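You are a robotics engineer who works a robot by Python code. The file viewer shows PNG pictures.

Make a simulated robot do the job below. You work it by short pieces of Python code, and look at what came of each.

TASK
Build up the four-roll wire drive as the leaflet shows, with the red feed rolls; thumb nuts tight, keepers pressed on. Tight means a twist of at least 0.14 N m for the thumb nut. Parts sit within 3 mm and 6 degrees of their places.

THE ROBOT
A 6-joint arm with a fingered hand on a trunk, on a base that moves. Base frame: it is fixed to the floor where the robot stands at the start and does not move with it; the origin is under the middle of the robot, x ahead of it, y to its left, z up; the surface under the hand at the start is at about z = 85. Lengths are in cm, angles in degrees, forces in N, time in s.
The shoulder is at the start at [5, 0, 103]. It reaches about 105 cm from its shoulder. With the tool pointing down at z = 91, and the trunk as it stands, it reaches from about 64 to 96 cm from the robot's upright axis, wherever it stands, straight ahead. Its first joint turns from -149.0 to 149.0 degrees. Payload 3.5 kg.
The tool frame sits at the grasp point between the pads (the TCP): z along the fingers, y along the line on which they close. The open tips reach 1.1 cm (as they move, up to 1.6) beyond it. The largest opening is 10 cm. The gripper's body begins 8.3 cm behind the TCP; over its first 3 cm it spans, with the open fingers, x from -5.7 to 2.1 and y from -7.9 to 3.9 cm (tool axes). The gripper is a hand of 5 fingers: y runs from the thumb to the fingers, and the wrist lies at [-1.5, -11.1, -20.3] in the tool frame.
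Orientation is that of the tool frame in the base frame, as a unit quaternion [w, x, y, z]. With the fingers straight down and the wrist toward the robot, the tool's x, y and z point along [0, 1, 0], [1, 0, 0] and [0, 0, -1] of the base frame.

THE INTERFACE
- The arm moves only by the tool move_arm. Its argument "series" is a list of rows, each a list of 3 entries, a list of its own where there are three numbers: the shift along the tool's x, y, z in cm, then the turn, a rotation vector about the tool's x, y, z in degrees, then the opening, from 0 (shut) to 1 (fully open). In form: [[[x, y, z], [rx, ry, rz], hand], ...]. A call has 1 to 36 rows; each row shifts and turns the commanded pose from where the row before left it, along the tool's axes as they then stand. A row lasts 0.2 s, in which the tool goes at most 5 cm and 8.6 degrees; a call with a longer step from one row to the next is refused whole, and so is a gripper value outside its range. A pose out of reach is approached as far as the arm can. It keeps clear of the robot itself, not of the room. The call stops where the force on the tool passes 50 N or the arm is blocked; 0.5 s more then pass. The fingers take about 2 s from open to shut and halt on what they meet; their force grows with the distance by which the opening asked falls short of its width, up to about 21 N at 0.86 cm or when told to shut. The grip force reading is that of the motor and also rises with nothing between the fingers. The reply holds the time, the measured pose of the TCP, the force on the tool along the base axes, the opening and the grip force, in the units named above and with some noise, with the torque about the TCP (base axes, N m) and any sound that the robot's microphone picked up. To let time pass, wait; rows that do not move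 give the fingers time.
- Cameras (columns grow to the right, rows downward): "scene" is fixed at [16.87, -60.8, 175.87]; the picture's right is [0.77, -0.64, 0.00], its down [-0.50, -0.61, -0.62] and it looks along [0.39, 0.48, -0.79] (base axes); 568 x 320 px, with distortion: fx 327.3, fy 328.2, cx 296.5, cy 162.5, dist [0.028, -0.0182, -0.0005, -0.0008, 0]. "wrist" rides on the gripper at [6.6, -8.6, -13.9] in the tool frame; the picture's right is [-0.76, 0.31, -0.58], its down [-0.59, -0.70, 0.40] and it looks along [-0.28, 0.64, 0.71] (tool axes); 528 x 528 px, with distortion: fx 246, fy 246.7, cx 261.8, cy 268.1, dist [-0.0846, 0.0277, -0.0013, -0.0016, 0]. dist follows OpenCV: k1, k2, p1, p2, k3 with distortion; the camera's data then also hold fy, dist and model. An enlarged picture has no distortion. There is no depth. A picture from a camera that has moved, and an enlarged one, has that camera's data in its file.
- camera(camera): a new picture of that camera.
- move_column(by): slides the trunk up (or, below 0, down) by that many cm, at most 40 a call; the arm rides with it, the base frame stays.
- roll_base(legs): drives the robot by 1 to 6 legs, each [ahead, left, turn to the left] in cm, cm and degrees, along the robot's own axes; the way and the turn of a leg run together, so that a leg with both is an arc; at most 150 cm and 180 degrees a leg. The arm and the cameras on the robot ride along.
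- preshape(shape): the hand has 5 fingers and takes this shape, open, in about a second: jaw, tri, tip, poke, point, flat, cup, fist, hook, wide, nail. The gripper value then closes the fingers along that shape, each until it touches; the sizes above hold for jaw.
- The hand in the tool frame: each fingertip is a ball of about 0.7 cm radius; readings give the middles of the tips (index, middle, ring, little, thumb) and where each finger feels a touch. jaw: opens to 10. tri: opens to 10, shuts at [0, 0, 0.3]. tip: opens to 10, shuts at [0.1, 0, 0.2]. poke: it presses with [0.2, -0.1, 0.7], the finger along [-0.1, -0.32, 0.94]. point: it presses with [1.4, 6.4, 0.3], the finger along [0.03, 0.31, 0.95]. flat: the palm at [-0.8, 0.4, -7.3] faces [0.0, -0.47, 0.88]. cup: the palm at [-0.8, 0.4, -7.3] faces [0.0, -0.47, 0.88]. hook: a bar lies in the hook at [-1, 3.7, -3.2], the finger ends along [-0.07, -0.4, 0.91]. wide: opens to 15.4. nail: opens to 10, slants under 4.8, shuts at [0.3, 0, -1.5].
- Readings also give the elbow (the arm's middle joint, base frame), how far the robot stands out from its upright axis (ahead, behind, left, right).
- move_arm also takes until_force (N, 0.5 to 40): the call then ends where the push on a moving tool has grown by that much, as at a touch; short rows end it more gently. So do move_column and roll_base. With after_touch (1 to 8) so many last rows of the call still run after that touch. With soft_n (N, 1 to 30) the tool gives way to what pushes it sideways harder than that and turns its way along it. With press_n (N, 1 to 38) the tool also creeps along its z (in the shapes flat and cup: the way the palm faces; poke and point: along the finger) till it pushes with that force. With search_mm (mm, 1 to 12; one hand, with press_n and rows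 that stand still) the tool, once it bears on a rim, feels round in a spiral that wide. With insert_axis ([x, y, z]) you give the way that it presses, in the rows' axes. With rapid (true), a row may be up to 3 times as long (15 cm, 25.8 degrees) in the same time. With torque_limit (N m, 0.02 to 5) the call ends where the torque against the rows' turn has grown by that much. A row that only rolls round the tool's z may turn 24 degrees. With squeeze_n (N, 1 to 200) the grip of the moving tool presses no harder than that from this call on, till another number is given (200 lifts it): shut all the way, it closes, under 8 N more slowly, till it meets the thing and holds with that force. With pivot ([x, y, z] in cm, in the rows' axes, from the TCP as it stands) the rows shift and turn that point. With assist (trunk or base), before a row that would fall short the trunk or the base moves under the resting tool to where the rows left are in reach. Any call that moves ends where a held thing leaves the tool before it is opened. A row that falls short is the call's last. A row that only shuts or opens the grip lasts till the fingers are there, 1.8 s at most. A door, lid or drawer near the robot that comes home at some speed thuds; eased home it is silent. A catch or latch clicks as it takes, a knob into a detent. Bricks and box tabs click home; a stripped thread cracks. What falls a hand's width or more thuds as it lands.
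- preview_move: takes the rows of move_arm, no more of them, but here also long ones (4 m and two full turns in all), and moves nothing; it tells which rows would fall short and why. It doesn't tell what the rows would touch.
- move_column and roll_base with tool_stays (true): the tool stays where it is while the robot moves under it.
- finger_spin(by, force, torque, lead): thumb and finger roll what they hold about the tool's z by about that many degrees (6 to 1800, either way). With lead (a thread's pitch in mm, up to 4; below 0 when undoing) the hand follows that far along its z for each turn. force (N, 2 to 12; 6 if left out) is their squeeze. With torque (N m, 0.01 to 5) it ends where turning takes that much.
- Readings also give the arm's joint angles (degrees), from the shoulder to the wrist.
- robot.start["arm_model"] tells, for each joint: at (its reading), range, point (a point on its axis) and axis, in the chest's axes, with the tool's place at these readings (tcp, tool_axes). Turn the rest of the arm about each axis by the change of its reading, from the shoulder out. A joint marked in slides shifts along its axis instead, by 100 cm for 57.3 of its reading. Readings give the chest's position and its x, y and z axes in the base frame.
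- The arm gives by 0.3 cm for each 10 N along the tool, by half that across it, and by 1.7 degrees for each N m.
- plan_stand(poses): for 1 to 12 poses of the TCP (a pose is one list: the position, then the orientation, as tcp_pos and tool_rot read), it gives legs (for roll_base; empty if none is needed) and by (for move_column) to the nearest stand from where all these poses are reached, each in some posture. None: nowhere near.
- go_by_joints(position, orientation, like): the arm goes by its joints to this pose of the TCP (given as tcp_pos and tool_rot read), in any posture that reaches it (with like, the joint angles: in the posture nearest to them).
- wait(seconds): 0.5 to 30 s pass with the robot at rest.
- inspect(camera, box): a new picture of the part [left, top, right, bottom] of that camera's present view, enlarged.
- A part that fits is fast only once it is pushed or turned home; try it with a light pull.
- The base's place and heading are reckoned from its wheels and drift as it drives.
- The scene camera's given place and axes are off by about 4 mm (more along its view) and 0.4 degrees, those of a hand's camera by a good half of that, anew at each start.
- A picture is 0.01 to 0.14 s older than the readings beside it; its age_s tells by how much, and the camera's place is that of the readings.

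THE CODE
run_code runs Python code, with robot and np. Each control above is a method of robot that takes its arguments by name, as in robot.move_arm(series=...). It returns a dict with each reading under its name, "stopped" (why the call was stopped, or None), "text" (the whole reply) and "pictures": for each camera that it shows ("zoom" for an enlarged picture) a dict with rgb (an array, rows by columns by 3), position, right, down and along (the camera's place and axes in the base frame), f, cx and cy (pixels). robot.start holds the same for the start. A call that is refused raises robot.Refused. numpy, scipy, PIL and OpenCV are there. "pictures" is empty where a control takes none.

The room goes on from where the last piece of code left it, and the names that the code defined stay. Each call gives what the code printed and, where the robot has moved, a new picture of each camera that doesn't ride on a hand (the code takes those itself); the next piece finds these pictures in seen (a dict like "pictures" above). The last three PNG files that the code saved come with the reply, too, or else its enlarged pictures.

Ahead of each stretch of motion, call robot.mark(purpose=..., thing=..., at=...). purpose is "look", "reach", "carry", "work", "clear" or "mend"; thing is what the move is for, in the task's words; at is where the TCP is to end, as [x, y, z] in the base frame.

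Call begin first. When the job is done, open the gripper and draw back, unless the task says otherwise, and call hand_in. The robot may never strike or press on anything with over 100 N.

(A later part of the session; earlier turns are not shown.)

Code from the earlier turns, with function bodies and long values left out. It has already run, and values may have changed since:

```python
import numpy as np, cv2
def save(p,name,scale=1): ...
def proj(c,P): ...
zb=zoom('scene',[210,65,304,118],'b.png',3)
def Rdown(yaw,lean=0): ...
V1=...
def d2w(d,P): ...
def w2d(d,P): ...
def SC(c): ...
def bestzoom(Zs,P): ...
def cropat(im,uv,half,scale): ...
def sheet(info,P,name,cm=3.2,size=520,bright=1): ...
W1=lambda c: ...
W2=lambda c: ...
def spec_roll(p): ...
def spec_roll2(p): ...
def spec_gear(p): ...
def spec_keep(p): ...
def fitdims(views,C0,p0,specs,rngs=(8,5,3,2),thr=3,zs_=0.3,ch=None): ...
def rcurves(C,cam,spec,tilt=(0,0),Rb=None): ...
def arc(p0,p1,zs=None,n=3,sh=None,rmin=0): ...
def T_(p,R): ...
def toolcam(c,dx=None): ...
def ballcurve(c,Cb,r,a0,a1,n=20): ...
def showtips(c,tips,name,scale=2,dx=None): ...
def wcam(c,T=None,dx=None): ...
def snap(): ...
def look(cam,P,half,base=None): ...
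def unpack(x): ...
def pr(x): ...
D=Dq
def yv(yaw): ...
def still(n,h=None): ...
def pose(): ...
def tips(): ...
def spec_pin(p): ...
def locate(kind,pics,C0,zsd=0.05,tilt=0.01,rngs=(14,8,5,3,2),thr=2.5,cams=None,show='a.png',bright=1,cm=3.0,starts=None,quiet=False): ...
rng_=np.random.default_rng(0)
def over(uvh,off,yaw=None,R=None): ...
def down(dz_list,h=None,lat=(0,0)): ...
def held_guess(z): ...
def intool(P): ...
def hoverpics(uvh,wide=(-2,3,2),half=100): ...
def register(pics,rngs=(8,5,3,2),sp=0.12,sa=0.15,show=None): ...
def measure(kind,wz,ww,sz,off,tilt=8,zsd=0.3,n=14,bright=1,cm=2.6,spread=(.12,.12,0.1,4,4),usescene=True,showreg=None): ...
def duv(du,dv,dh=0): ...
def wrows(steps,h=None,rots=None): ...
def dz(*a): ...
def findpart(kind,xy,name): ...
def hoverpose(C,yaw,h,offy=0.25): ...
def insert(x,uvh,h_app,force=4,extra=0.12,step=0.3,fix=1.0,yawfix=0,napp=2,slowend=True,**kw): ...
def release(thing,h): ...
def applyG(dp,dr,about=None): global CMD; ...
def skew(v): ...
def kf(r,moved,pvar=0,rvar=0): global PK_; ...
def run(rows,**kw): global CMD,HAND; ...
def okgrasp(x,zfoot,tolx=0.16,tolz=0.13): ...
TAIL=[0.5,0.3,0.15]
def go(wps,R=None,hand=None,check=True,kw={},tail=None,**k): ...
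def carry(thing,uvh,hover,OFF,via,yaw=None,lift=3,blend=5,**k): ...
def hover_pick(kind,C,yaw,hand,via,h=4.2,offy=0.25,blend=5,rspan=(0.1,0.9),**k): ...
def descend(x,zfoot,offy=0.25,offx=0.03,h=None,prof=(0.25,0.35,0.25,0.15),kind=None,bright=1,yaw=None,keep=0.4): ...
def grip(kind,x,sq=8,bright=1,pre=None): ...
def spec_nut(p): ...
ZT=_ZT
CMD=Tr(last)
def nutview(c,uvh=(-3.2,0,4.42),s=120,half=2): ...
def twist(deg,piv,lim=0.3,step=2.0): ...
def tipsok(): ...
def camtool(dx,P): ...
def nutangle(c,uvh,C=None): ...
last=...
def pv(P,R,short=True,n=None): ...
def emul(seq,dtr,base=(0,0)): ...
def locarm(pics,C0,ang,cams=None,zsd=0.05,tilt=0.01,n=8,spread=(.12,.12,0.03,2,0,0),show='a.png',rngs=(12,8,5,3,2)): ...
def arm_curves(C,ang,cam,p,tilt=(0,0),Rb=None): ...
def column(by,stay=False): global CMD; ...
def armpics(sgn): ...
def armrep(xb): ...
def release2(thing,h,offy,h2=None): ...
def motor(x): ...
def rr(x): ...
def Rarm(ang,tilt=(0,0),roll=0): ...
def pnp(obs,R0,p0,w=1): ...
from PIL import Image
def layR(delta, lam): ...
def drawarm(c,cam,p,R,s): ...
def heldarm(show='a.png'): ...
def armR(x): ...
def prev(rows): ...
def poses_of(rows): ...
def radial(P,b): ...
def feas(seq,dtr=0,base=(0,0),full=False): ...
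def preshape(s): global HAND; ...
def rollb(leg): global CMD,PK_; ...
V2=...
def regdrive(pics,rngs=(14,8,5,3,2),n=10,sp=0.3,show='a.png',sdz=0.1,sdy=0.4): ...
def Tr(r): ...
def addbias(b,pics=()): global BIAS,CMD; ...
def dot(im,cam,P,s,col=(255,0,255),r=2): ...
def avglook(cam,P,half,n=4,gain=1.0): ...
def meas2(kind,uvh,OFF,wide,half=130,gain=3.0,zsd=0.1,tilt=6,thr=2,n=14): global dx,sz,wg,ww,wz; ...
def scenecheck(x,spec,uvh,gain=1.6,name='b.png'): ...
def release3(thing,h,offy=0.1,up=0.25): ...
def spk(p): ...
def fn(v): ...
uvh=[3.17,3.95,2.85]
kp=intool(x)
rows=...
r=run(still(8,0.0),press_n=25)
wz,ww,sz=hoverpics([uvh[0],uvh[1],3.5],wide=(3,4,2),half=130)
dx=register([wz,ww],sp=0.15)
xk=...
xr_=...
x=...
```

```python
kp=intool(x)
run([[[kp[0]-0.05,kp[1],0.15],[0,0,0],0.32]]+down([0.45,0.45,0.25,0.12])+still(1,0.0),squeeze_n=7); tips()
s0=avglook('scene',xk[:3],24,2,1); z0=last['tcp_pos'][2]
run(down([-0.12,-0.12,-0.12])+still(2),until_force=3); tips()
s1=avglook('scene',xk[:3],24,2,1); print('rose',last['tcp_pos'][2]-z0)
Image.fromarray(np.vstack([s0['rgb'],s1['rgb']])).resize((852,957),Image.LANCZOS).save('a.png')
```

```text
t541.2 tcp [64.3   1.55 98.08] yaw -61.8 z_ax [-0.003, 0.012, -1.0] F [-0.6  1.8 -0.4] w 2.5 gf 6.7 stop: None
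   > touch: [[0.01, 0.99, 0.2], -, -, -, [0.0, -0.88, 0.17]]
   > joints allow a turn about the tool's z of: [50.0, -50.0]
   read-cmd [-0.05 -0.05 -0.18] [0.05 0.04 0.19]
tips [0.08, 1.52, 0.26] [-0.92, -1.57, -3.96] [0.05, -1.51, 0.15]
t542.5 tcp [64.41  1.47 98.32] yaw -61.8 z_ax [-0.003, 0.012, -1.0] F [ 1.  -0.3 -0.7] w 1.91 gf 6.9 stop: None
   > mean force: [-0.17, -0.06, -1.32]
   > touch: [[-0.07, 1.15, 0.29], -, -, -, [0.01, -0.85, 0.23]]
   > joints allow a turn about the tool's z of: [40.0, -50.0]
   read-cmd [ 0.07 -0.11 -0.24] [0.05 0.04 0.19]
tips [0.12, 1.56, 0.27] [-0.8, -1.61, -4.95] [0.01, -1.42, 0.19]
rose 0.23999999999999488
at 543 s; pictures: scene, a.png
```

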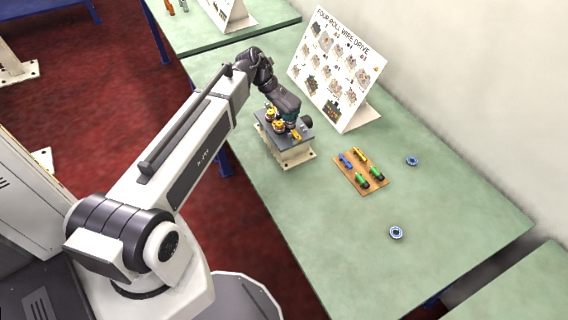

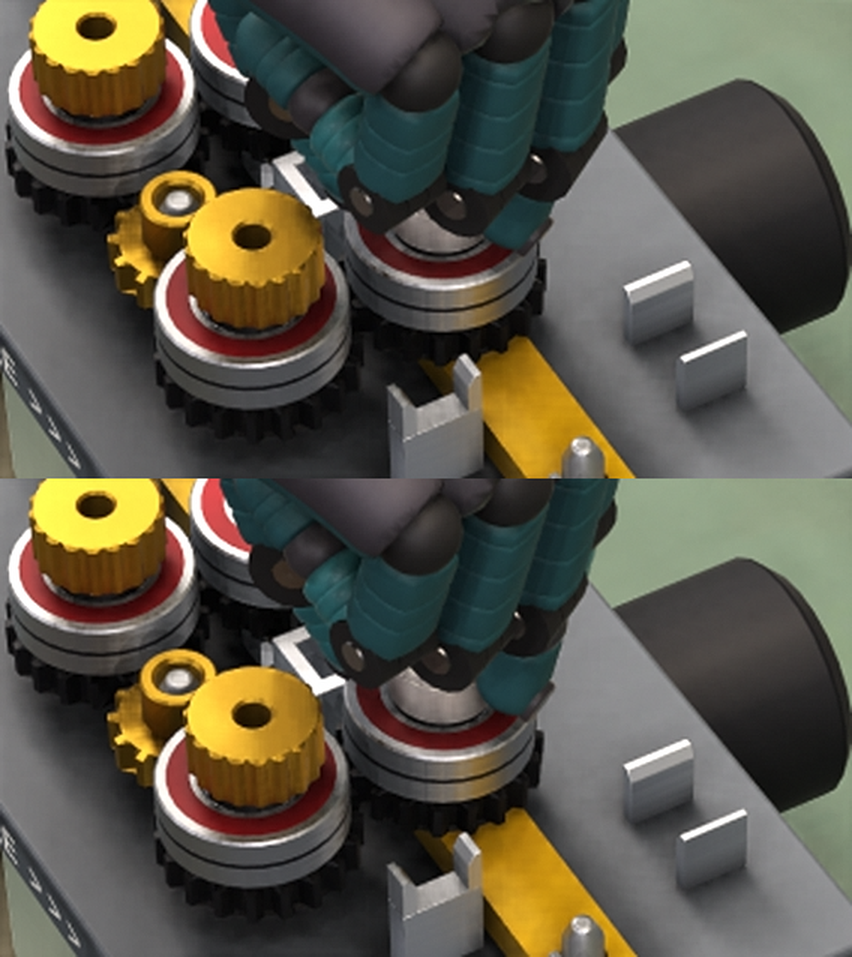

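```python
d=duv(0,-0.07)
run(wrows([d+[0,0,-0.18],[0,0,-0.14],[0,0,-0.1]]),until_force=4)
release3('keeper',0.33,0,0.3)
wz,ww,sz=hoverpics([uvh[0],uvh[1],3.5],wide=(3,4,2),half=130); dx=register([wz,ww],sp=0.15)
xk,info=locate('keeper',[wz],d2w(D,[3.2,3.87,2.85]),zsd=0.1,tilt=2,cams=[wcam(wz,dx=dx)],starts=np.vstack([np.zeros(5),rng_.normal(size=(8,5))*[.1,.1,0.03,1,1]]),thr=2,show='b.png'); print('drive',w2d(D,xk[:3]))
C=np.array([69,22,85.06]); robot.mark(purpose='reach',thing='keeper',at=hoverpose(C,-14,1.2,0.05).tolist())
p0=pose()[0]; t=hoverpose(C,-14,3.4,0.05)
go([p0+[0,0,4],[68,17,103],t+[0,0.6,11],t+[0,0.6,3],t+[0,0.4,0]],Rdown(-14),hand=0.34,blend=3,rspan=(0.08,0.55),tail=TAIL,v=3.6); tips()
w=snap(); c=look('wrist',C+[0,0,1.2],44,wcam(w))
x,info=locate('keeper',[c],C,zsd=0.1,starts=np.vstack([np.zeros(5),rng_.normal(size=(20,5))*[.3,.3,0,0,0]]),thr=1.5); print('in tool',intool(x))
save(look('scene',np.array([66,17,93.]),50),'c.png',1.6)
```

```text
t543.5 tcp [64.13  1.74 98.  ] yaw -61.8 z_ax [-0.003, 0.012, -1.0] F [-0.9 -0.2  1.3] w 2.0 gf 7.2 stop: None
   > touch: [[0.04, 1.08, 0.33], -, -, -, [-0.1, -0.87, 0.29]]
   > joints allow a turn about the tool's z of: [50.0, -50.0]
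   read-cmd [-0.14  0.14 -0.14] [0.05 0.04 0.19]
t545.5 tcp [64.35  1.6  98.34] yaw -61.8 z_ax [-0.003, 0.012, -1.0] F [ 0.  -0.3  0.1] w 3.6 gf 0.0 stop: None
   > joints allow a turn about the tool's z of: [50.0, -50.0]
   read-cmd [ 0.08  0.   -0.1 ] [0.05 0.04 0.19]
tips [0.12, 2.35, 0.44] [-0.74, -1.32, -3.25] [0.02, -2.4, 0.29]
reg [ 0.09  0.07  0.08 -0.15 -0.12  0.15] 113 113 med 0.16
keeper [64.47  1.46 96.91] tilt [-0.1   0.31] n 75 75 of 90 med 0.18 sd [0.   0.01 0.02 0.14 0.21]
drive [3.27 3.86 2.89]
t549.9 tcp [68.73 22.45 88.25] yaw -13.8 z_ax [0.002, 0.001, -1.0] F [ 0.3 -0.4  0.1] w 3.62 gf 0.0 stop: None
   > joints allow a turn about the tool's z of: [90.0, -170.0]
   read-cmd [ 0.   -0.08 -0.17] [ 0.07 -0.09  0.19]
tips [0.12, 2.35, 0.44] [-0.86, -1.06, -3.21] [-0.02, -2.53, 0.31]
keeper [69.1  21.98 85.08] tilt [ 0. -0.] n 83 83 of 90 med 0.18 sd [0.01 0.01 0.02 0.01 0.01]
in tool [-0.29  0.22  3.17]
at 550 s; pictures: scene, b.png, a.png, c.png
```

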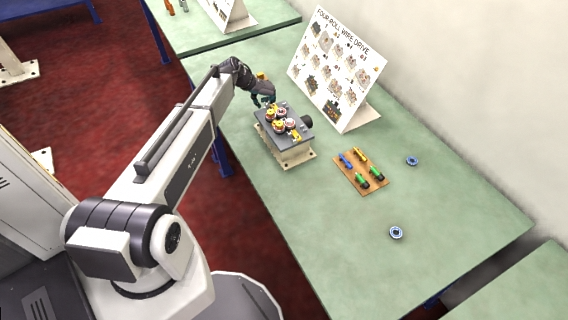

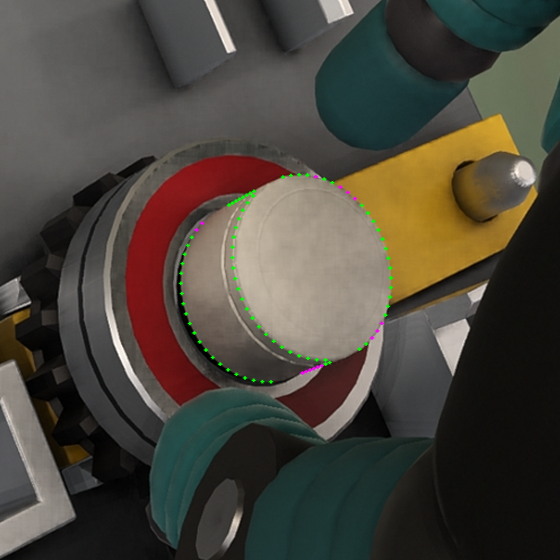

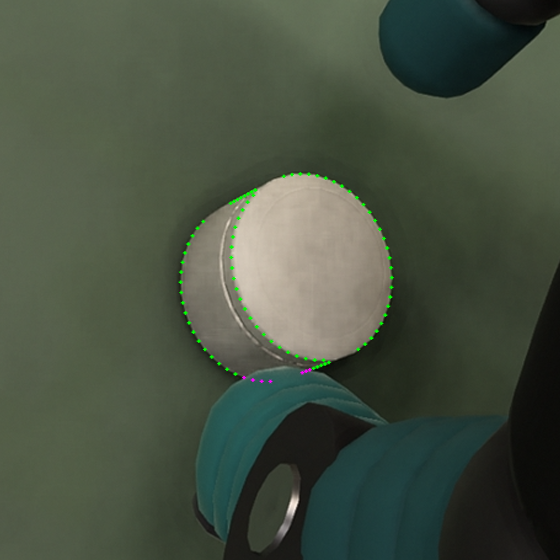

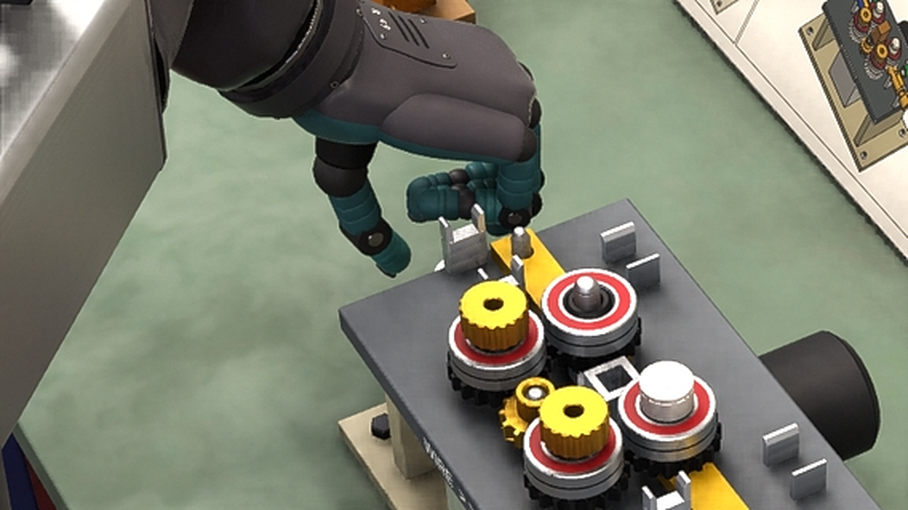

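```python
x=descend(x,1.19,offy=0.05,offx=0.05,kind='keeper')
print(okgrasp(x,1.18,tolx=0.13,tolz=0.1))
if okgrasp(x,1.18,tolx=0.13,tolz=0.1): OFF=grip('keeper',x,sq=6)
```

```text
t551.0 tcp [68.73 22.2  86.28] yaw -13.8 z_ax [0.002, 0.001, -1.0] F [ 0.3 -0.4 -0.2] w 3.67 gf 0.1 stop: None
   > joints allow a turn about the tool's z of: [90.0, -170.0]
   read-cmd [-0.08  0.09 -0.12] [ 0.07 -0.09  0.19]
keeper [68.98 22.   85.1 ] tilt [0. 0.] n 90 90 of 90 med 0.17 sd [0.01 0.01 0.01 0.01 0.01]
part in tool [-0.05  0.04  1.18]
True
t552.7 tcp [68.87 22.2  86.19] yaw -13.8 z_ax [0.002, 0.001, -1.0] F [-0.5 -0.6  0.7] w 2.07 gf 6.6 stop: None
   > mean force: [-0.3, 0.4, 0.78]
   > touch: [[0.06, 1.07, 0.15], -, -, -, [0.03, -0.96, 0.21]]
   > joints allow a turn about the tool's z of: [90.0, -170.0]
   read-cmd [ 0.07  0.08 -0.18] [ 0.07 -0.09  0.18]
tips [0.0, 1.63, 0.38] [-0.84, -1.36, -3.82] [0.02, -1.42, 0.19]
keeper [69.25 21.99 85.13] tilt [0.23 0.01] n 52 52 of 90 med 0.18 sd [0.01 0.01 0.02 0.16 0.31]
in tool [-0.03  0.17  1.06]
at 553 s; pictures: scene, a.png, b.png
```

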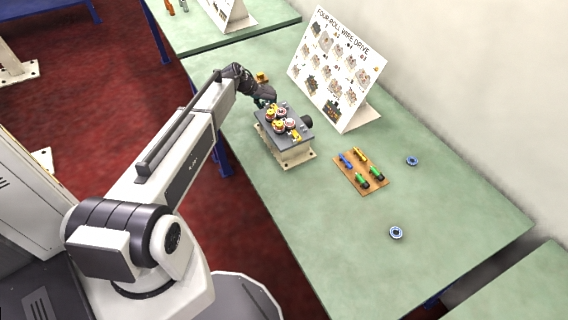

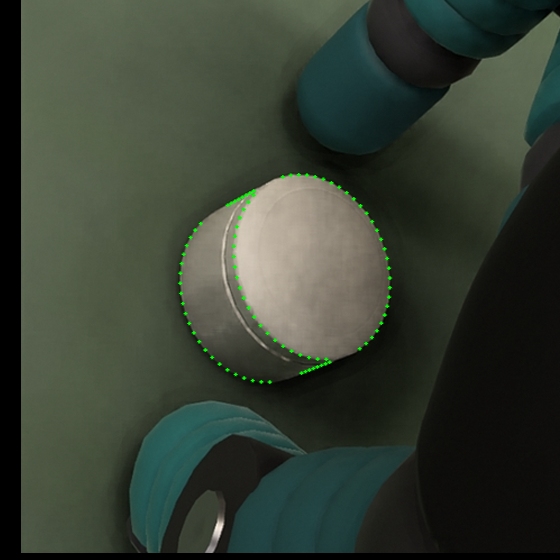

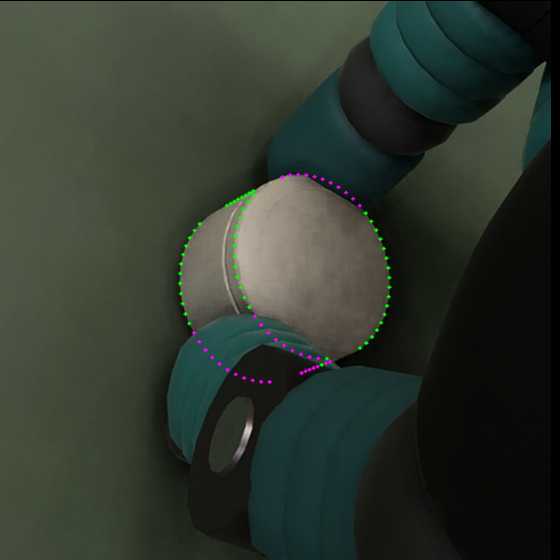

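```python
OFF=np.array([-0.03,0.17,1.12]); uvh=[-3.1,3.84,2.85]
p0=pose()[0]
carry('keeper',uvh,4.35,OFF,[[68.2,18,102.5]],yaw=42,lift=13,v=3.6,rspan=(0.35,0.9),blend=4)
x=meas2('keeper',uvh,OFF,(-3,4,2),gain=1.2,zsd=0.2)
xr_,info=locate('roll',[wz],d2w(D,[-3.1,3.84,1.64]),zsd=0.05,tilt=1,cams=[wcam(wz,dx=dx)],starts=np.vstack([np.zeros(5),rng_.normal(size=(8,5))*[.1,.1,0.03,0.3,0.3]]),thr=2,show='c.png'); print('roll',w2d(D,xr_[:3]))
scenecheck(x,[('near',0.99,0.03,1,100),('top',0.99,1.16,1)],uvh,gain=1.0)
```

```text
t557.0 tcp [65.34  7.8  99.34] yaw 42.1 z_ax [-0.002, -0.004, -1.0] F [-0.4 -0.1 -0.1] w 2.04 gf 6.3 stop: None
   > touch: [[0.11, 1.05, 0.2], -, -, -, [0.04, -0.8, 0.19]]
   > joints allow a turn about the tool's z of: [140.0, -110.0]
   read-cmd [ 0.15  0.01 -0.14] [-0.21  0.09  0.1 ]
tips [0.0, 1.63, 0.38] [-0.81, -1.6, -4.96] [0.02, -1.42, 0.19]
reg [-0.02 -0.   -0.06 -0.1   0.02 -0.17] 234 233 med 0.17
keeper [65.7   7.74 98.3 ] tilt [-0.54  0.05] n 52 52 of 90 med 0.15 sd [0.02 0.01 0.02 0.33 0.23]
in tool [-0.03  0.16  1.03]
drive frame [-3.08  3.93  4.32] tilt [-0.74  0.03]
roll [65.55  7.67 95.71] tilt [ 0.24 -0.2 ] n 55 55 of 96 med 0.19 sd [0.02 0.01 0.04 0.34 0.27]
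roll [-3.04  3.84  1.69]
at 557 s; pictures: scene, a.png, c.png, b.png
```

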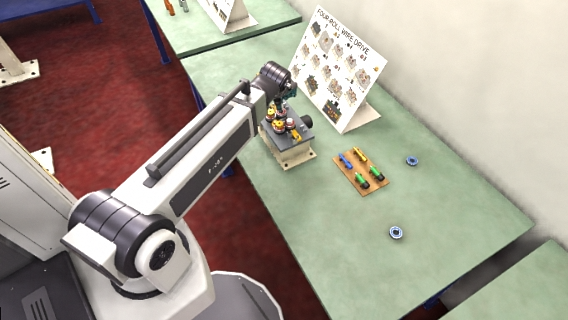

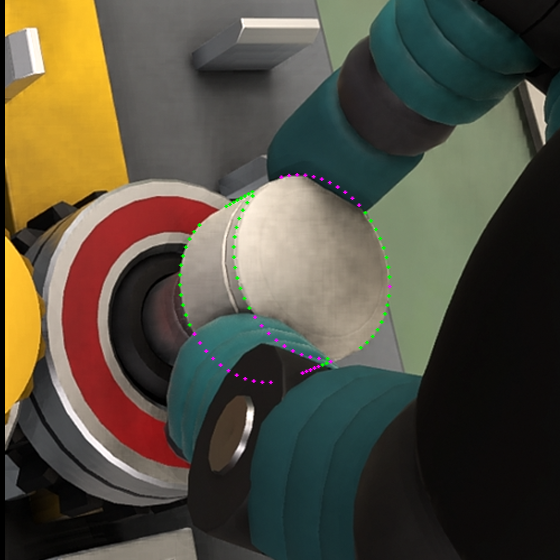

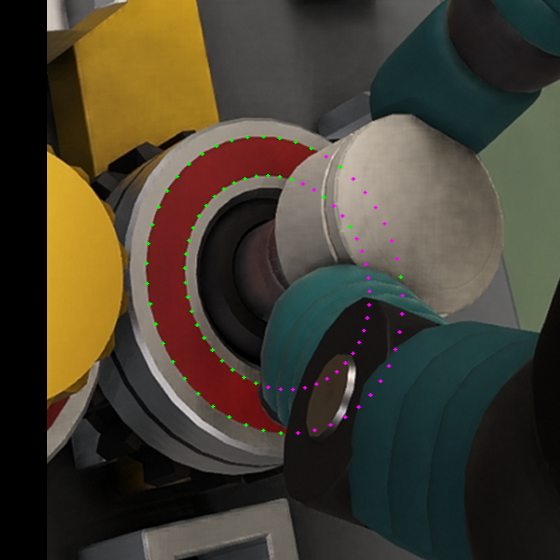

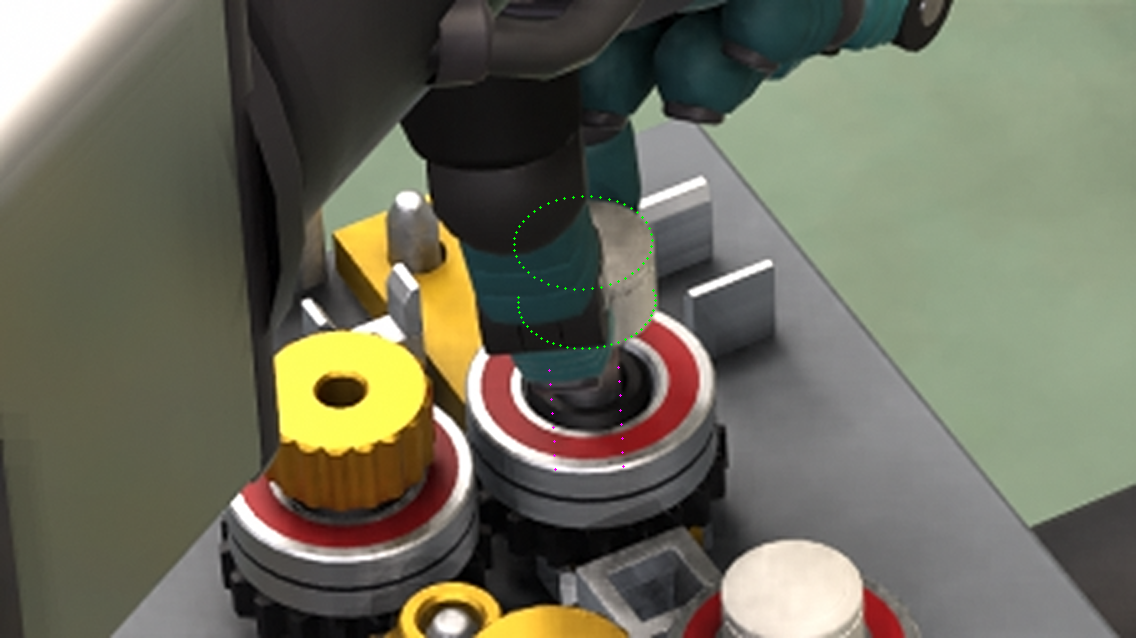

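```python
insert(x,[-3.12,3.83,2.85],4.05,force=3.5,napp=2,step=0.18,extra=0.1)
x=meas2('keeper',uvh,OFF,(-3,4,2),gain=1.2,zsd=0.3)
scenecheck(x,[('near',0.99,0.03,1,100),('top',0.99,1.16,1)],uvh,gain=1.0)
```

```text
t560.0 tcp [65.13  7.81 98.04] yaw 42.2 z_ax [-0.0, 0.009, -1.0] F [0.1 0.  0.9] w 2.07 gf 6.4 stop: stopped in row 11: the force on the tool changed by as much as was asked; the commanded pose now lies on the row's line, as far along as the tool got
   > touch: [[0.15, 1.11, 0.2], -, -, -, [-0.01, -0.92, 0.26]]
   > joints allow a turn about the tool's z of: [150.0, -120.0]
   > stopped in row 11: the force on the tool changed by as much as was asked; the commanded pose now lies on the row's line, as far along as the tool got
   read-cmd [ 0.01 -0.02  0.16] [-0.22  0.05  0.2 ]
tips [0.12, 1.63, 0.28] [-0.81, -1.6, -4.96] [0.02, -1.42, 0.19]
foot now about h=3.02 (seat 2.85)
reg [-0.07 -0.13  0.02 -0.22  0.01 -0.1 ] 206 206 med 0.18
keeper [65.48  7.73 97.09] tilt [-0.57 -1.  ] n 48 48 of 90 med 0.23 sd [0.02 0.01 0.02 0.44 0.22]
in tool [-0.04  0.13  0.95]
drive frame [-3.15  3.71  3.05] tilt [-0.8  -0.95]
at 560 s; pictures: scene, a.png, b.png
```

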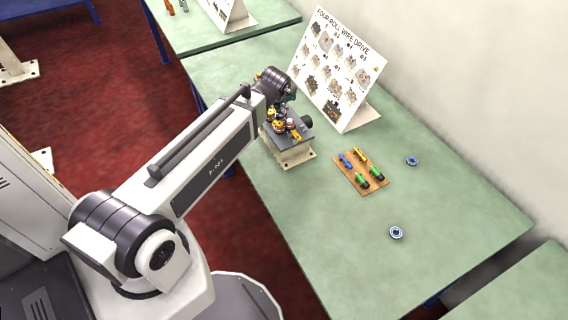

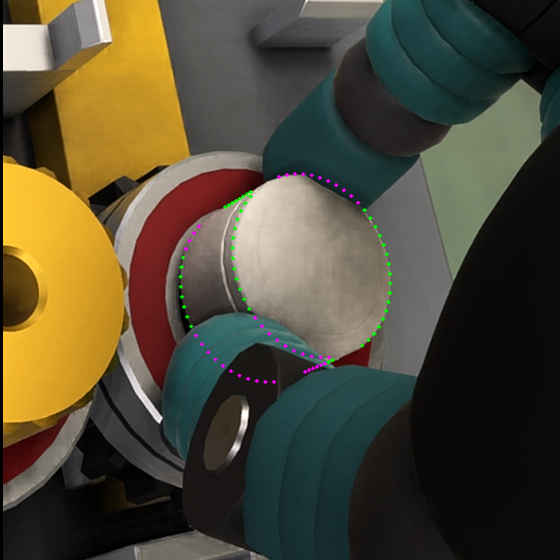

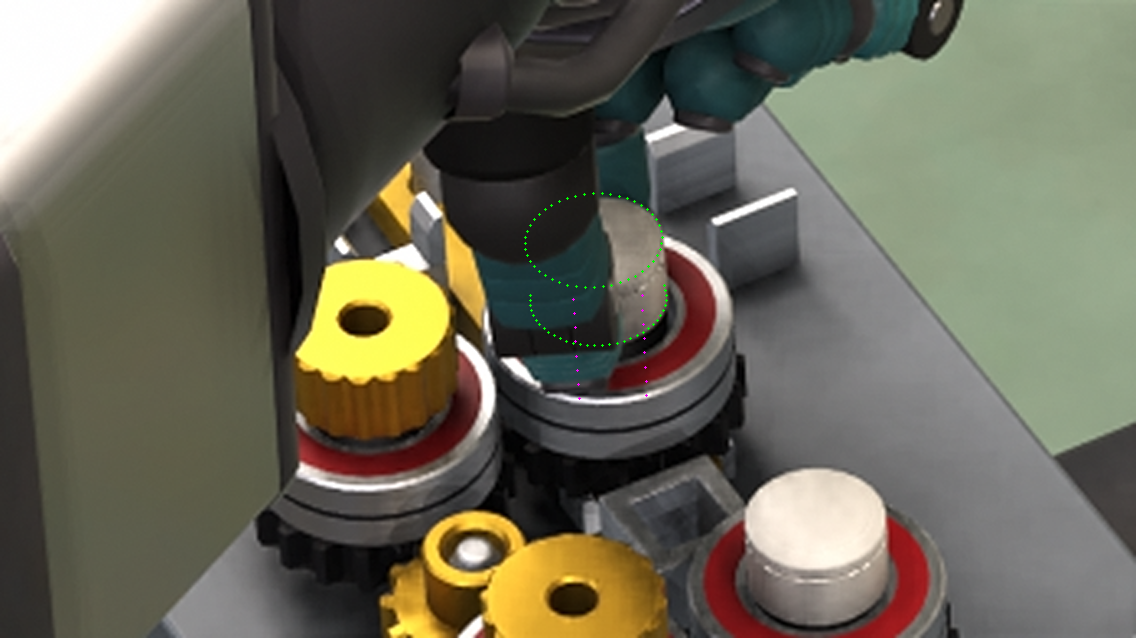

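```python
robot.mark(purpose='work',thing='keeper',at=(pose()[0]+[0,0,1.2]).tolist())
rows=[[[0,0,0],[0,0,0],0.31],[[0,0.05,-0.6],[0,0,0],0.31],[[0,0.15,-0.7],[0,0,0],0.31],[[-0.12,0.62,-0.45],[0,0,0],0.22],[[0,0,0],[0,0,0],0.0]]
run(rows,squeeze_n=21); tips()
wz,ww,sz=hoverpics([uvh[0],uvh[1],3.5],wide=(-3,4,2),half=130)
x,info=locate('keeper',[wz],x[:3],zsd=0.1,tilt=4,starts=np.vstack([np.zeros(5),rng_.normal(size=(8,5))*[.1,.1,0.03,1,1]]),thr=2); kp=intool(x); print('in tool',kp)
t=np.array(last['fingertips'])[4]; e=kp[:2]-(t[:2]+[0.1,-0.18]); print('nail off centre',e)
if np.linalg.norm(e)<0.6:
    r=run([[[e[0],e[1],0.1],[0,0,0],0.0]]+down([0.12]*9),until_force=14); tips()
    save(avglook('scene',x[:3],24,2,1),'b.png',1.8)
```

```text
t566.5 tcp [65.89  8.32 99.82] yaw 42.2 z_ax [-0.0, 0.009, -1.0] F [-0.3  0.3 -0.1] w 0.4 gf 0.1 stop: None
   > joints allow a turn about the tool's z of: [140.0, -110.0]
   read-cmd [0.08 0.06 0.02] [-0.21  0.05  0.2 ]
tips [0.11, 1.33, 0.31] [-0.93, -1.08, -3.18] [0.15, -0.77, 0.37]
keeper [65.69  7.74 97.23] tilt [ 0.2  -7.61] n 59 57 of 90 med 0.34 sd [0.02 0.   0.03 0.4  0.23]
in tool [-0.06 -0.62  2.59]
nail off centre [-0.31  0.33]
t568.9 tcp [66.19  8.2  99.44] yaw 42.2 z_ax [-0.003, 0.008, -1.0] F [1.6 0.  3. ] w 0.0 gf 21.0 stop: stopped in row 10: the force on the tool changed by as much as was asked; the commanded pose now lies on the row's line, as far along as the tool got
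   > touch: [-, -, -, -, [0.23, -0.53, 0.73]]
   > joints allow a turn about the tool's z of: [140.0, -110.0]
   > heard: snap
   > stopped in row 10: the force on the tool changed by as much as was asked; the commanded pose now lies on the row's line, as far along as the tool got
   read-cmd [-0.09 -0.08  0.81] [-0.27  0.2   0.19]
tips [0.35, 0.45, 0.1] [-0.87, -1.2, -3.77] [-0.07, -0.59, 0.3]
at 569 s; pictures: scene, a.png, b.png
```

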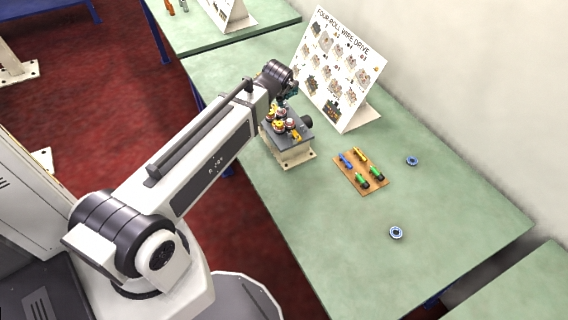

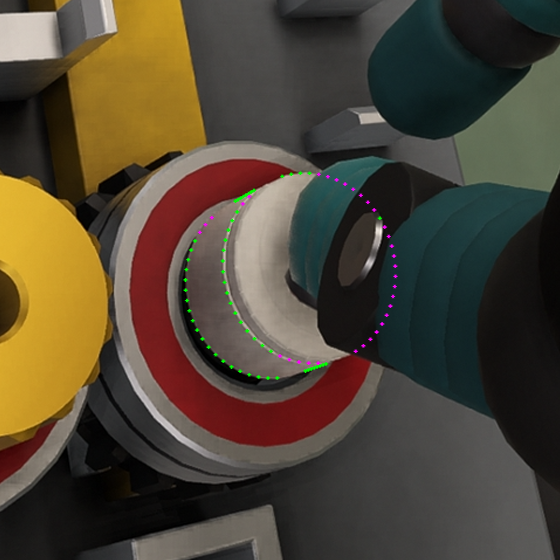

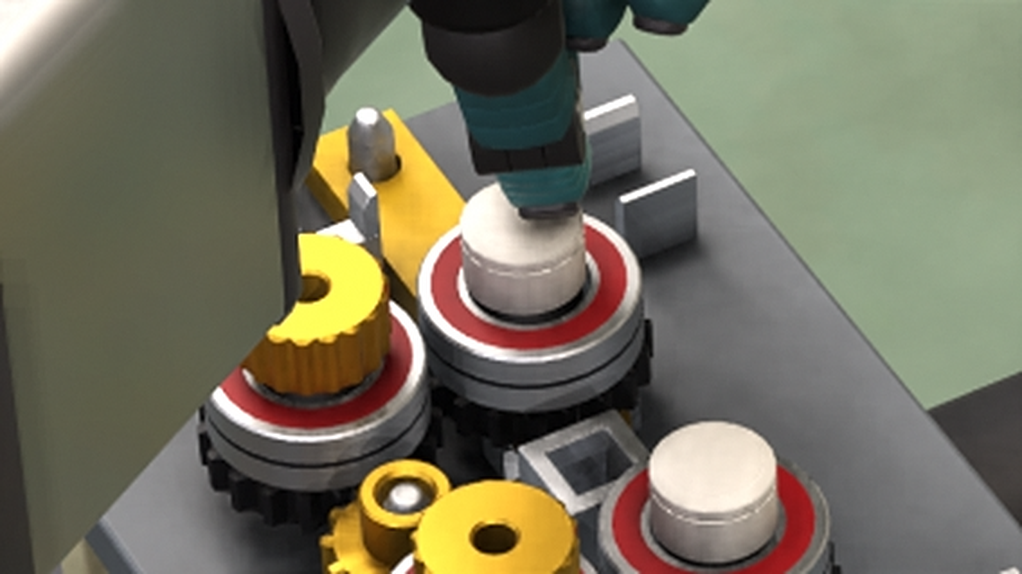

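```python
robot.mark(purpose='work',thing='keeper',at=over([-3.15,3.8,2.85],[0,0,1.22],42).tolist())
run([[[0,0,-0.35],[0,0,0],0.0],[[0.1,-0.3,-0.05],[0,0,0],0.1],[[0.1,-0.3,0],[0,0,0],0.2],[[0.1,-0.3,0],[0,0,0],0.32]]+still(1,0.32),squeeze_n=7); tips()
wz,ww,sz=hoverpics([uvh[0],uvh[1],3.5],wide=(-3,4,2),half=130); dx=register([wz,ww],sp=0.15)
xk,info=locate('keeper',[wz],d2w(D,[-3.15,3.8,2.87]),zsd=0.1,tilt=2,cams=[wcam(wz,dx=dx)],starts=np.vstack([np.zeros(5),rng_.normal(size=(8,5))*[.1,.1,0.03,1,1]]),thr=2,show=None); print('drive',w2d(D,xk[:3]))
x,info=locate('keeper',[wz],xk[:3],zsd=0.1,tilt=2,starts=np.vstack([np.zeros(5),rng_.normal(size=(8,5))*[.1,.1,0.03,1,1]]),thr=2); print('in tool',intool(x))
```

```text
t570.5 tcp [65.26  7.97 99.58] yaw 42.2 z_ax [-0.0, 0.009, -1.0] F [0.2 0.5 0.7] w 2.39 gf 0.0 stop: None
   > joints allow a turn about the tool's z of: [140.0, -110.0]
   read-cmd [-0.13  0.09 -0.25] [-0.2   0.04  0.19]
tips [-0.04, 2.2, 0.36] [-0.97, -1.23, -3.27] [0.01, -2.28, 0.22]
reg [ 0.14 -0.05 -0.09 -0.22 -0.04 -0.1 ] 251 251 med 0.14
keeper [65.58  7.79 96.94] tilt [0.24 0.3 ] n 75 75 of 90 med 0.18 sd [0.01 0.   0.02 0.22 0.16]
drive [-3.16  3.85  2.93]
keeper [65.55  7.9  96.81] tilt [0.47 0.23] n 75 75 of 90 med 0.19 sd [0.01 0.   0.02 0.21 0.16]
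in tool [-0.01  0.08  2.77]
at 571 s; pictures: scene, a.png
```

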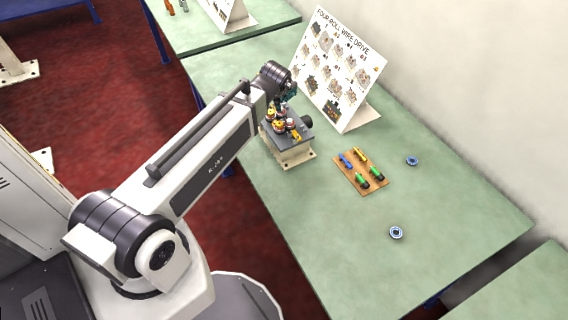

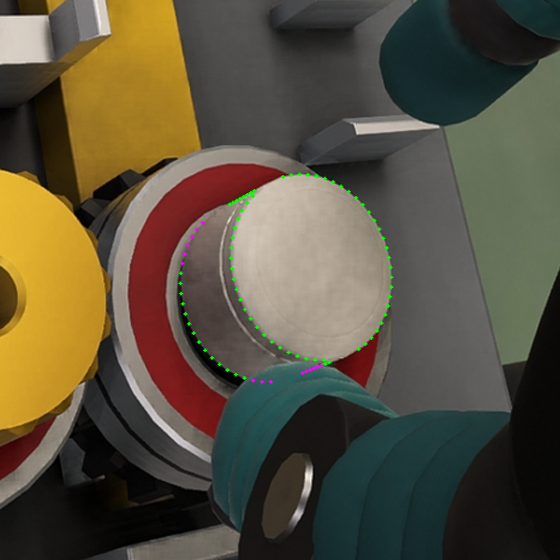

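```python
kp=intool(x)
run([[[kp[0],kp[1],0.25],[0,0,0],0.32]]+down([0.45,0.45,0.22,0.1])+still(1,0.0),squeeze_n=7); tips()
s0=avglook('scene',xk[:3],24,2,1); z0=last['tcp_pos'][2]
run(down([-0.12,-0.12,-0.12])+still(2),until_force=3); tips()
s1=avglook('scene',xk[:3],24,2,1); print('rose',last['tcp_pos'][2]-z0)
Image.fromarray(np.vstack([s0['rgb'],s1['rgb']])).resize((852,957),Image.LANCZOS).save('a.png')
```

```text
t572.8 tcp [65.4   7.99 98.3 ] yaw 42.2 z_ax [-0.003, 0.008, -1.0] F [-0.7 -1.2  0.2] w 2.12 gf 6.4 stop: None
   > touch: [[0.08, 0.95, 0.3], -, -, -, [0.03, -0.9, 0.3]]
   > joints allow a turn about the tool's z of: [140.0, -120.0]
   read-cmd [-0.04  0.04  0.06] [-0.25  0.19  0.19]
tips [0.06, 1.51, 0.32] [-0.95, -1.27, -3.38] [-0.04, -1.44, 0.21]
t573.9 tcp [65.38  8.11 98.61] yaw 42.2 z_ax [-0.003, 0.008, -1.0] F [-0.3 -0.8 -1.6] w 2.28 gf 7.0 stop: None
   > mean force: [-0.44, -0.19, -1.09]
   > touch: [[0.03, 1.11, 0.32], -, -, -, [-0.05, -0.74, 0.35]]
   > joints allow a turn about the tool's z of: [140.0, -110.0]
   read-cmd [-0.05  0.15 -0.01] [-0.25  0.18  0.18]
tips [-0.02, 1.52, 0.25] [-0.77, -1.61, -4.72] [0.0, -1.39, 0.24]
rose 0.3100000000000023
at 574 s; pictures: scene, a.png
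```

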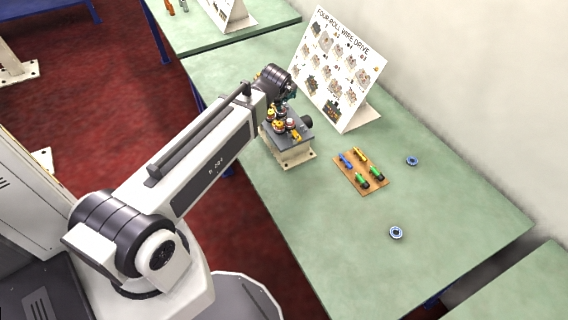

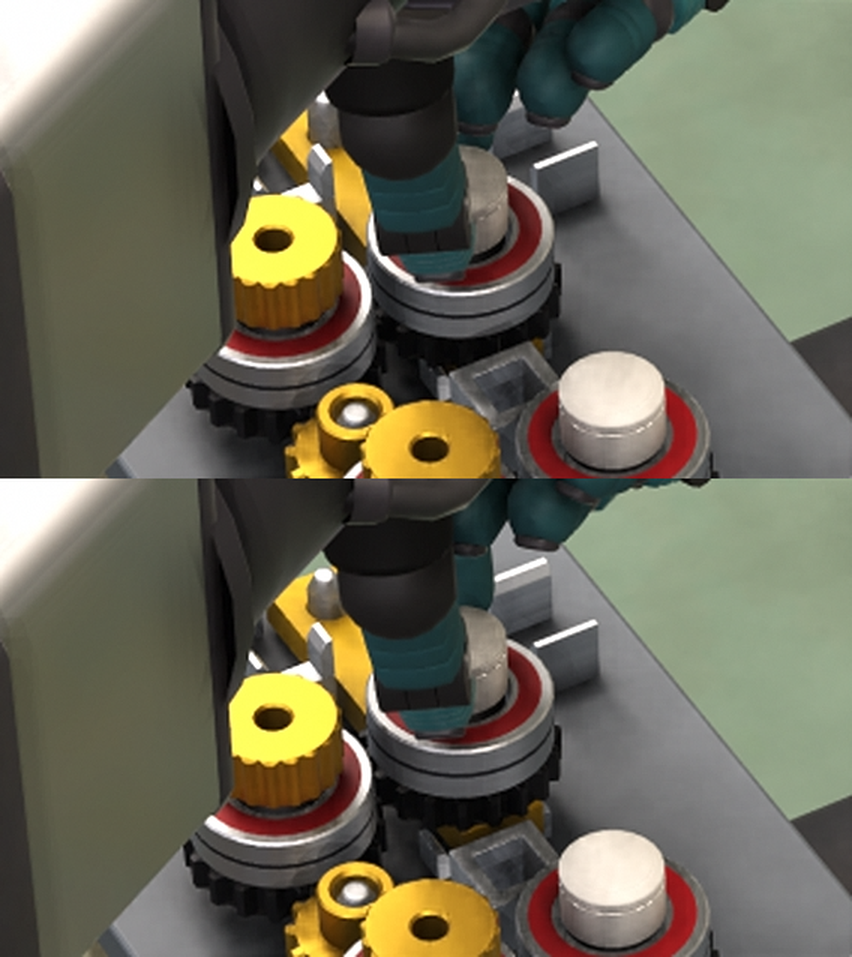

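```python
run(wrows(dz(0.18,0.15,0.12,0.1)),until_force=4)
release3('keeper',0.33,0,0.3)
wz,ww,sz=hoverpics([uvh[0],uvh[1],3.5],wide=(-3,4,2),half=130); dx=register([wz,ww],sp=0.15)
xk,info=locate('keeper',[wz],d2w(D,[-3.15,3.8,2.87]),zsd=0.1,tilt=2,cams=[wcam(wz,dx=dx)],starts=np.vstack([np.zeros(5),rng_.normal(size=(8,5))*[.1,.1,0.03,1,1]]),thr=2,show=None); print('keeper',w2d(D,xk[:3]))
xr_,info=locate('roll',[wz,sz],d2w(D,[-3.1,3.84,1.64]),zsd=0.2,tilt=2,cams=[wcam(wz,dx=dx),SC(sz)],starts=np.vstack([np.zeros(5),rng_.normal(size=(8,5))*[.1,.1,0.03,0.3,0.3]]),thr=2,show='a.png'); print('roll',w2d(D,xr_[:3]))
# leaflet panels for the last steps
lf=look('scene',np.array([87,3,93.]),70); save(lf,'b.png',2)
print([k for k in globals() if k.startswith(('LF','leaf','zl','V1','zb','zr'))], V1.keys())
```

```text
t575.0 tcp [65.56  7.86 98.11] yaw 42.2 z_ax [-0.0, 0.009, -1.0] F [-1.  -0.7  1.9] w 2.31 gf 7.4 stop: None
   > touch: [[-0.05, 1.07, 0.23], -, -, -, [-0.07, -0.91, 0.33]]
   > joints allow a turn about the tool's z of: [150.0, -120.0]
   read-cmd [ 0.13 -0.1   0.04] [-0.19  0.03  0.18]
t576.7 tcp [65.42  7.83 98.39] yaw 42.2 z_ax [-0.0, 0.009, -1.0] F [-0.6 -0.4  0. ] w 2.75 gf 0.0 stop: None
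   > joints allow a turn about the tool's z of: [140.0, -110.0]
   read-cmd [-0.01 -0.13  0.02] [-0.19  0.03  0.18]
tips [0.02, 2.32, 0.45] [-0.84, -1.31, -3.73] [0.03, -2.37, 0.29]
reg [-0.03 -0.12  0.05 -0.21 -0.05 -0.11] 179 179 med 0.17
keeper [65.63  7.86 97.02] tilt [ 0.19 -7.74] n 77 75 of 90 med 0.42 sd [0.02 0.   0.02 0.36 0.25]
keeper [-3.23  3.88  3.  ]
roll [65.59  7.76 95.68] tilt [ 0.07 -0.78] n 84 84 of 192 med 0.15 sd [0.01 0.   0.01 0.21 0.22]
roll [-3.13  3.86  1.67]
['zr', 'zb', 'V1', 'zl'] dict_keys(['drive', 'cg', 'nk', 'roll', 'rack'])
at 577 s; pictures: scene, a.png, b.png
```

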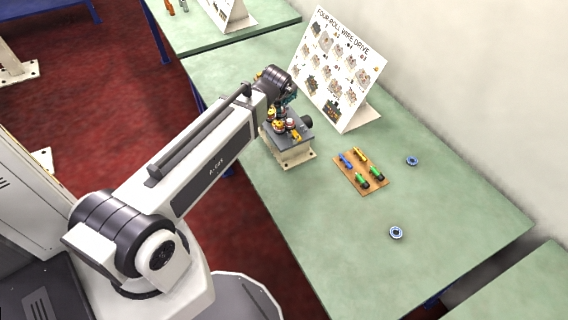

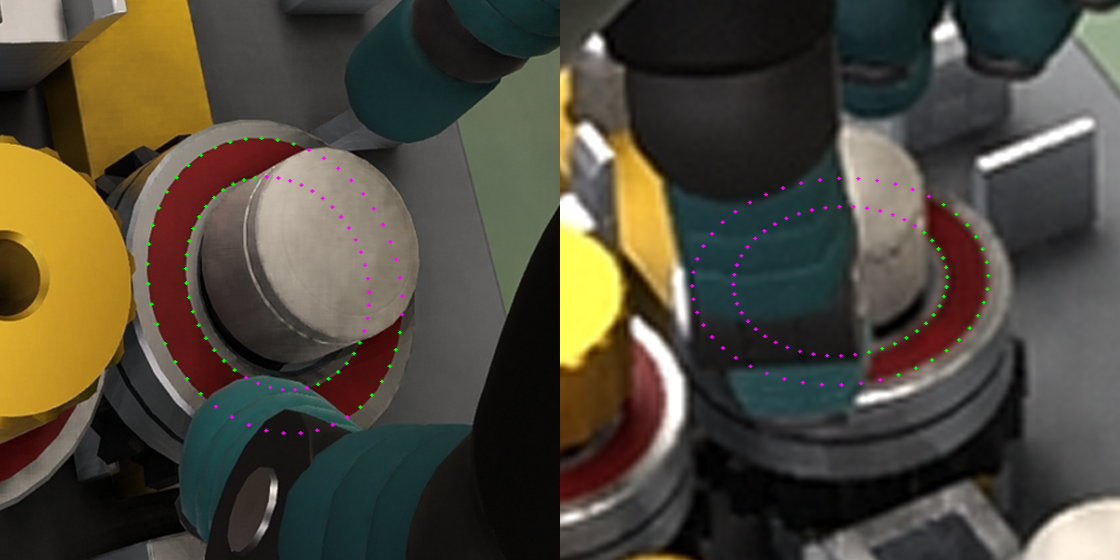

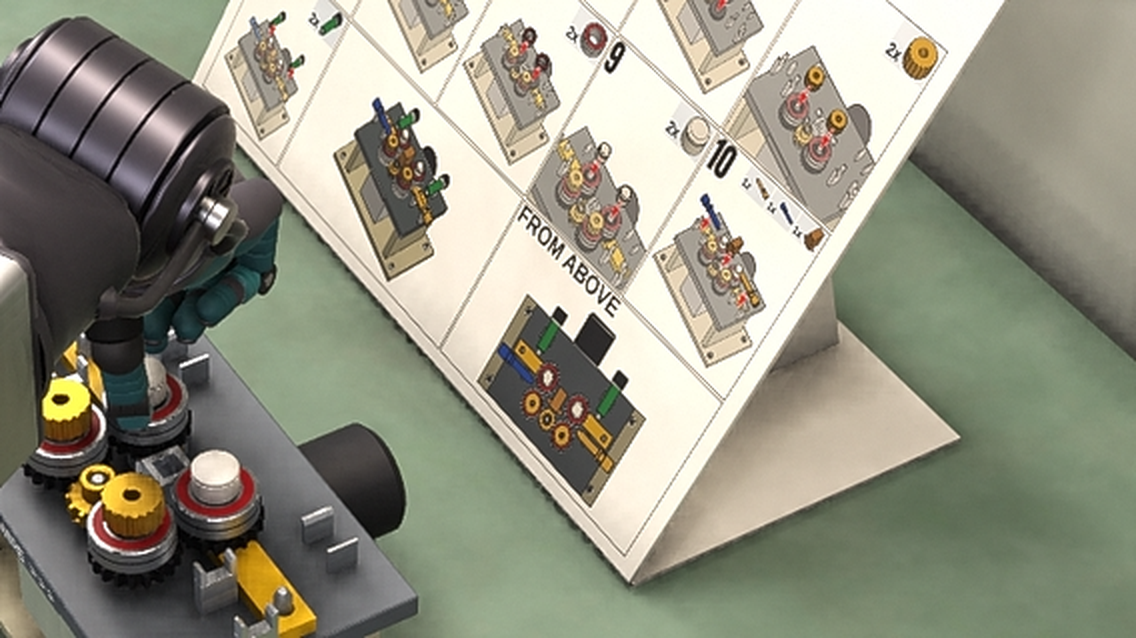

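```python
base=robot.camera(camera='scene')['pictures']['scene']
# leaflet plane: bottom edge (82.4,-6.3)->(86.7,18.4), leaning back 60 degrees
e1=np.array([-4.3,-24.7,0]); e1/=np.linalg.norm(e1); nb=np.array([-e1[1],e1[0],0]); e2=nb*0.5+np.array([0,0,0.866]); O=np.array([82.4,-6.3,ZT])
def panel(a0,a1,b0,b1,s,cam='scene',half=None):
    Pc=O+e1*(a0+a1)/2+e2*(b0+b1)/2
    c=avglook(cam,Pc,half or 26,4); cc=SC(c) if cam=='scene' else wcam(c)
    A,B=np.meshgrid(np.arange(a0,a1,1/s),np.arange(b1,b0,-1/s)); P=O+A[...,None]*e1+B[...,None]*e2
    uv=proj(cc,P).astype(np.float32); return cv2.remap(np.asarray(c['rgb']),uv[...,0],uv[...,1],cv2.INTER_CUBIC)
Image.fromarray(panel(-10,-0.5,1,8,120,half=34)).save('a.png')
Image.fromarray(panel(-6.5,0,7.5,14.5,140,half=34)).save('b.png')
Image.fromarray(np.hstack([np.asarray(Image.fromarray(np.asarray(p['rgb'])).resize((528,528)) if p['rgb'].shape[0]==528 else Image.fromarray(np.asarray(p['rgb'])).resize((938,528))) for p in (V1['cg'],V2['cg'],zb)])).save('c.png')
```

```text
at 577 s; pictures: a.png, b.png, c.png
```

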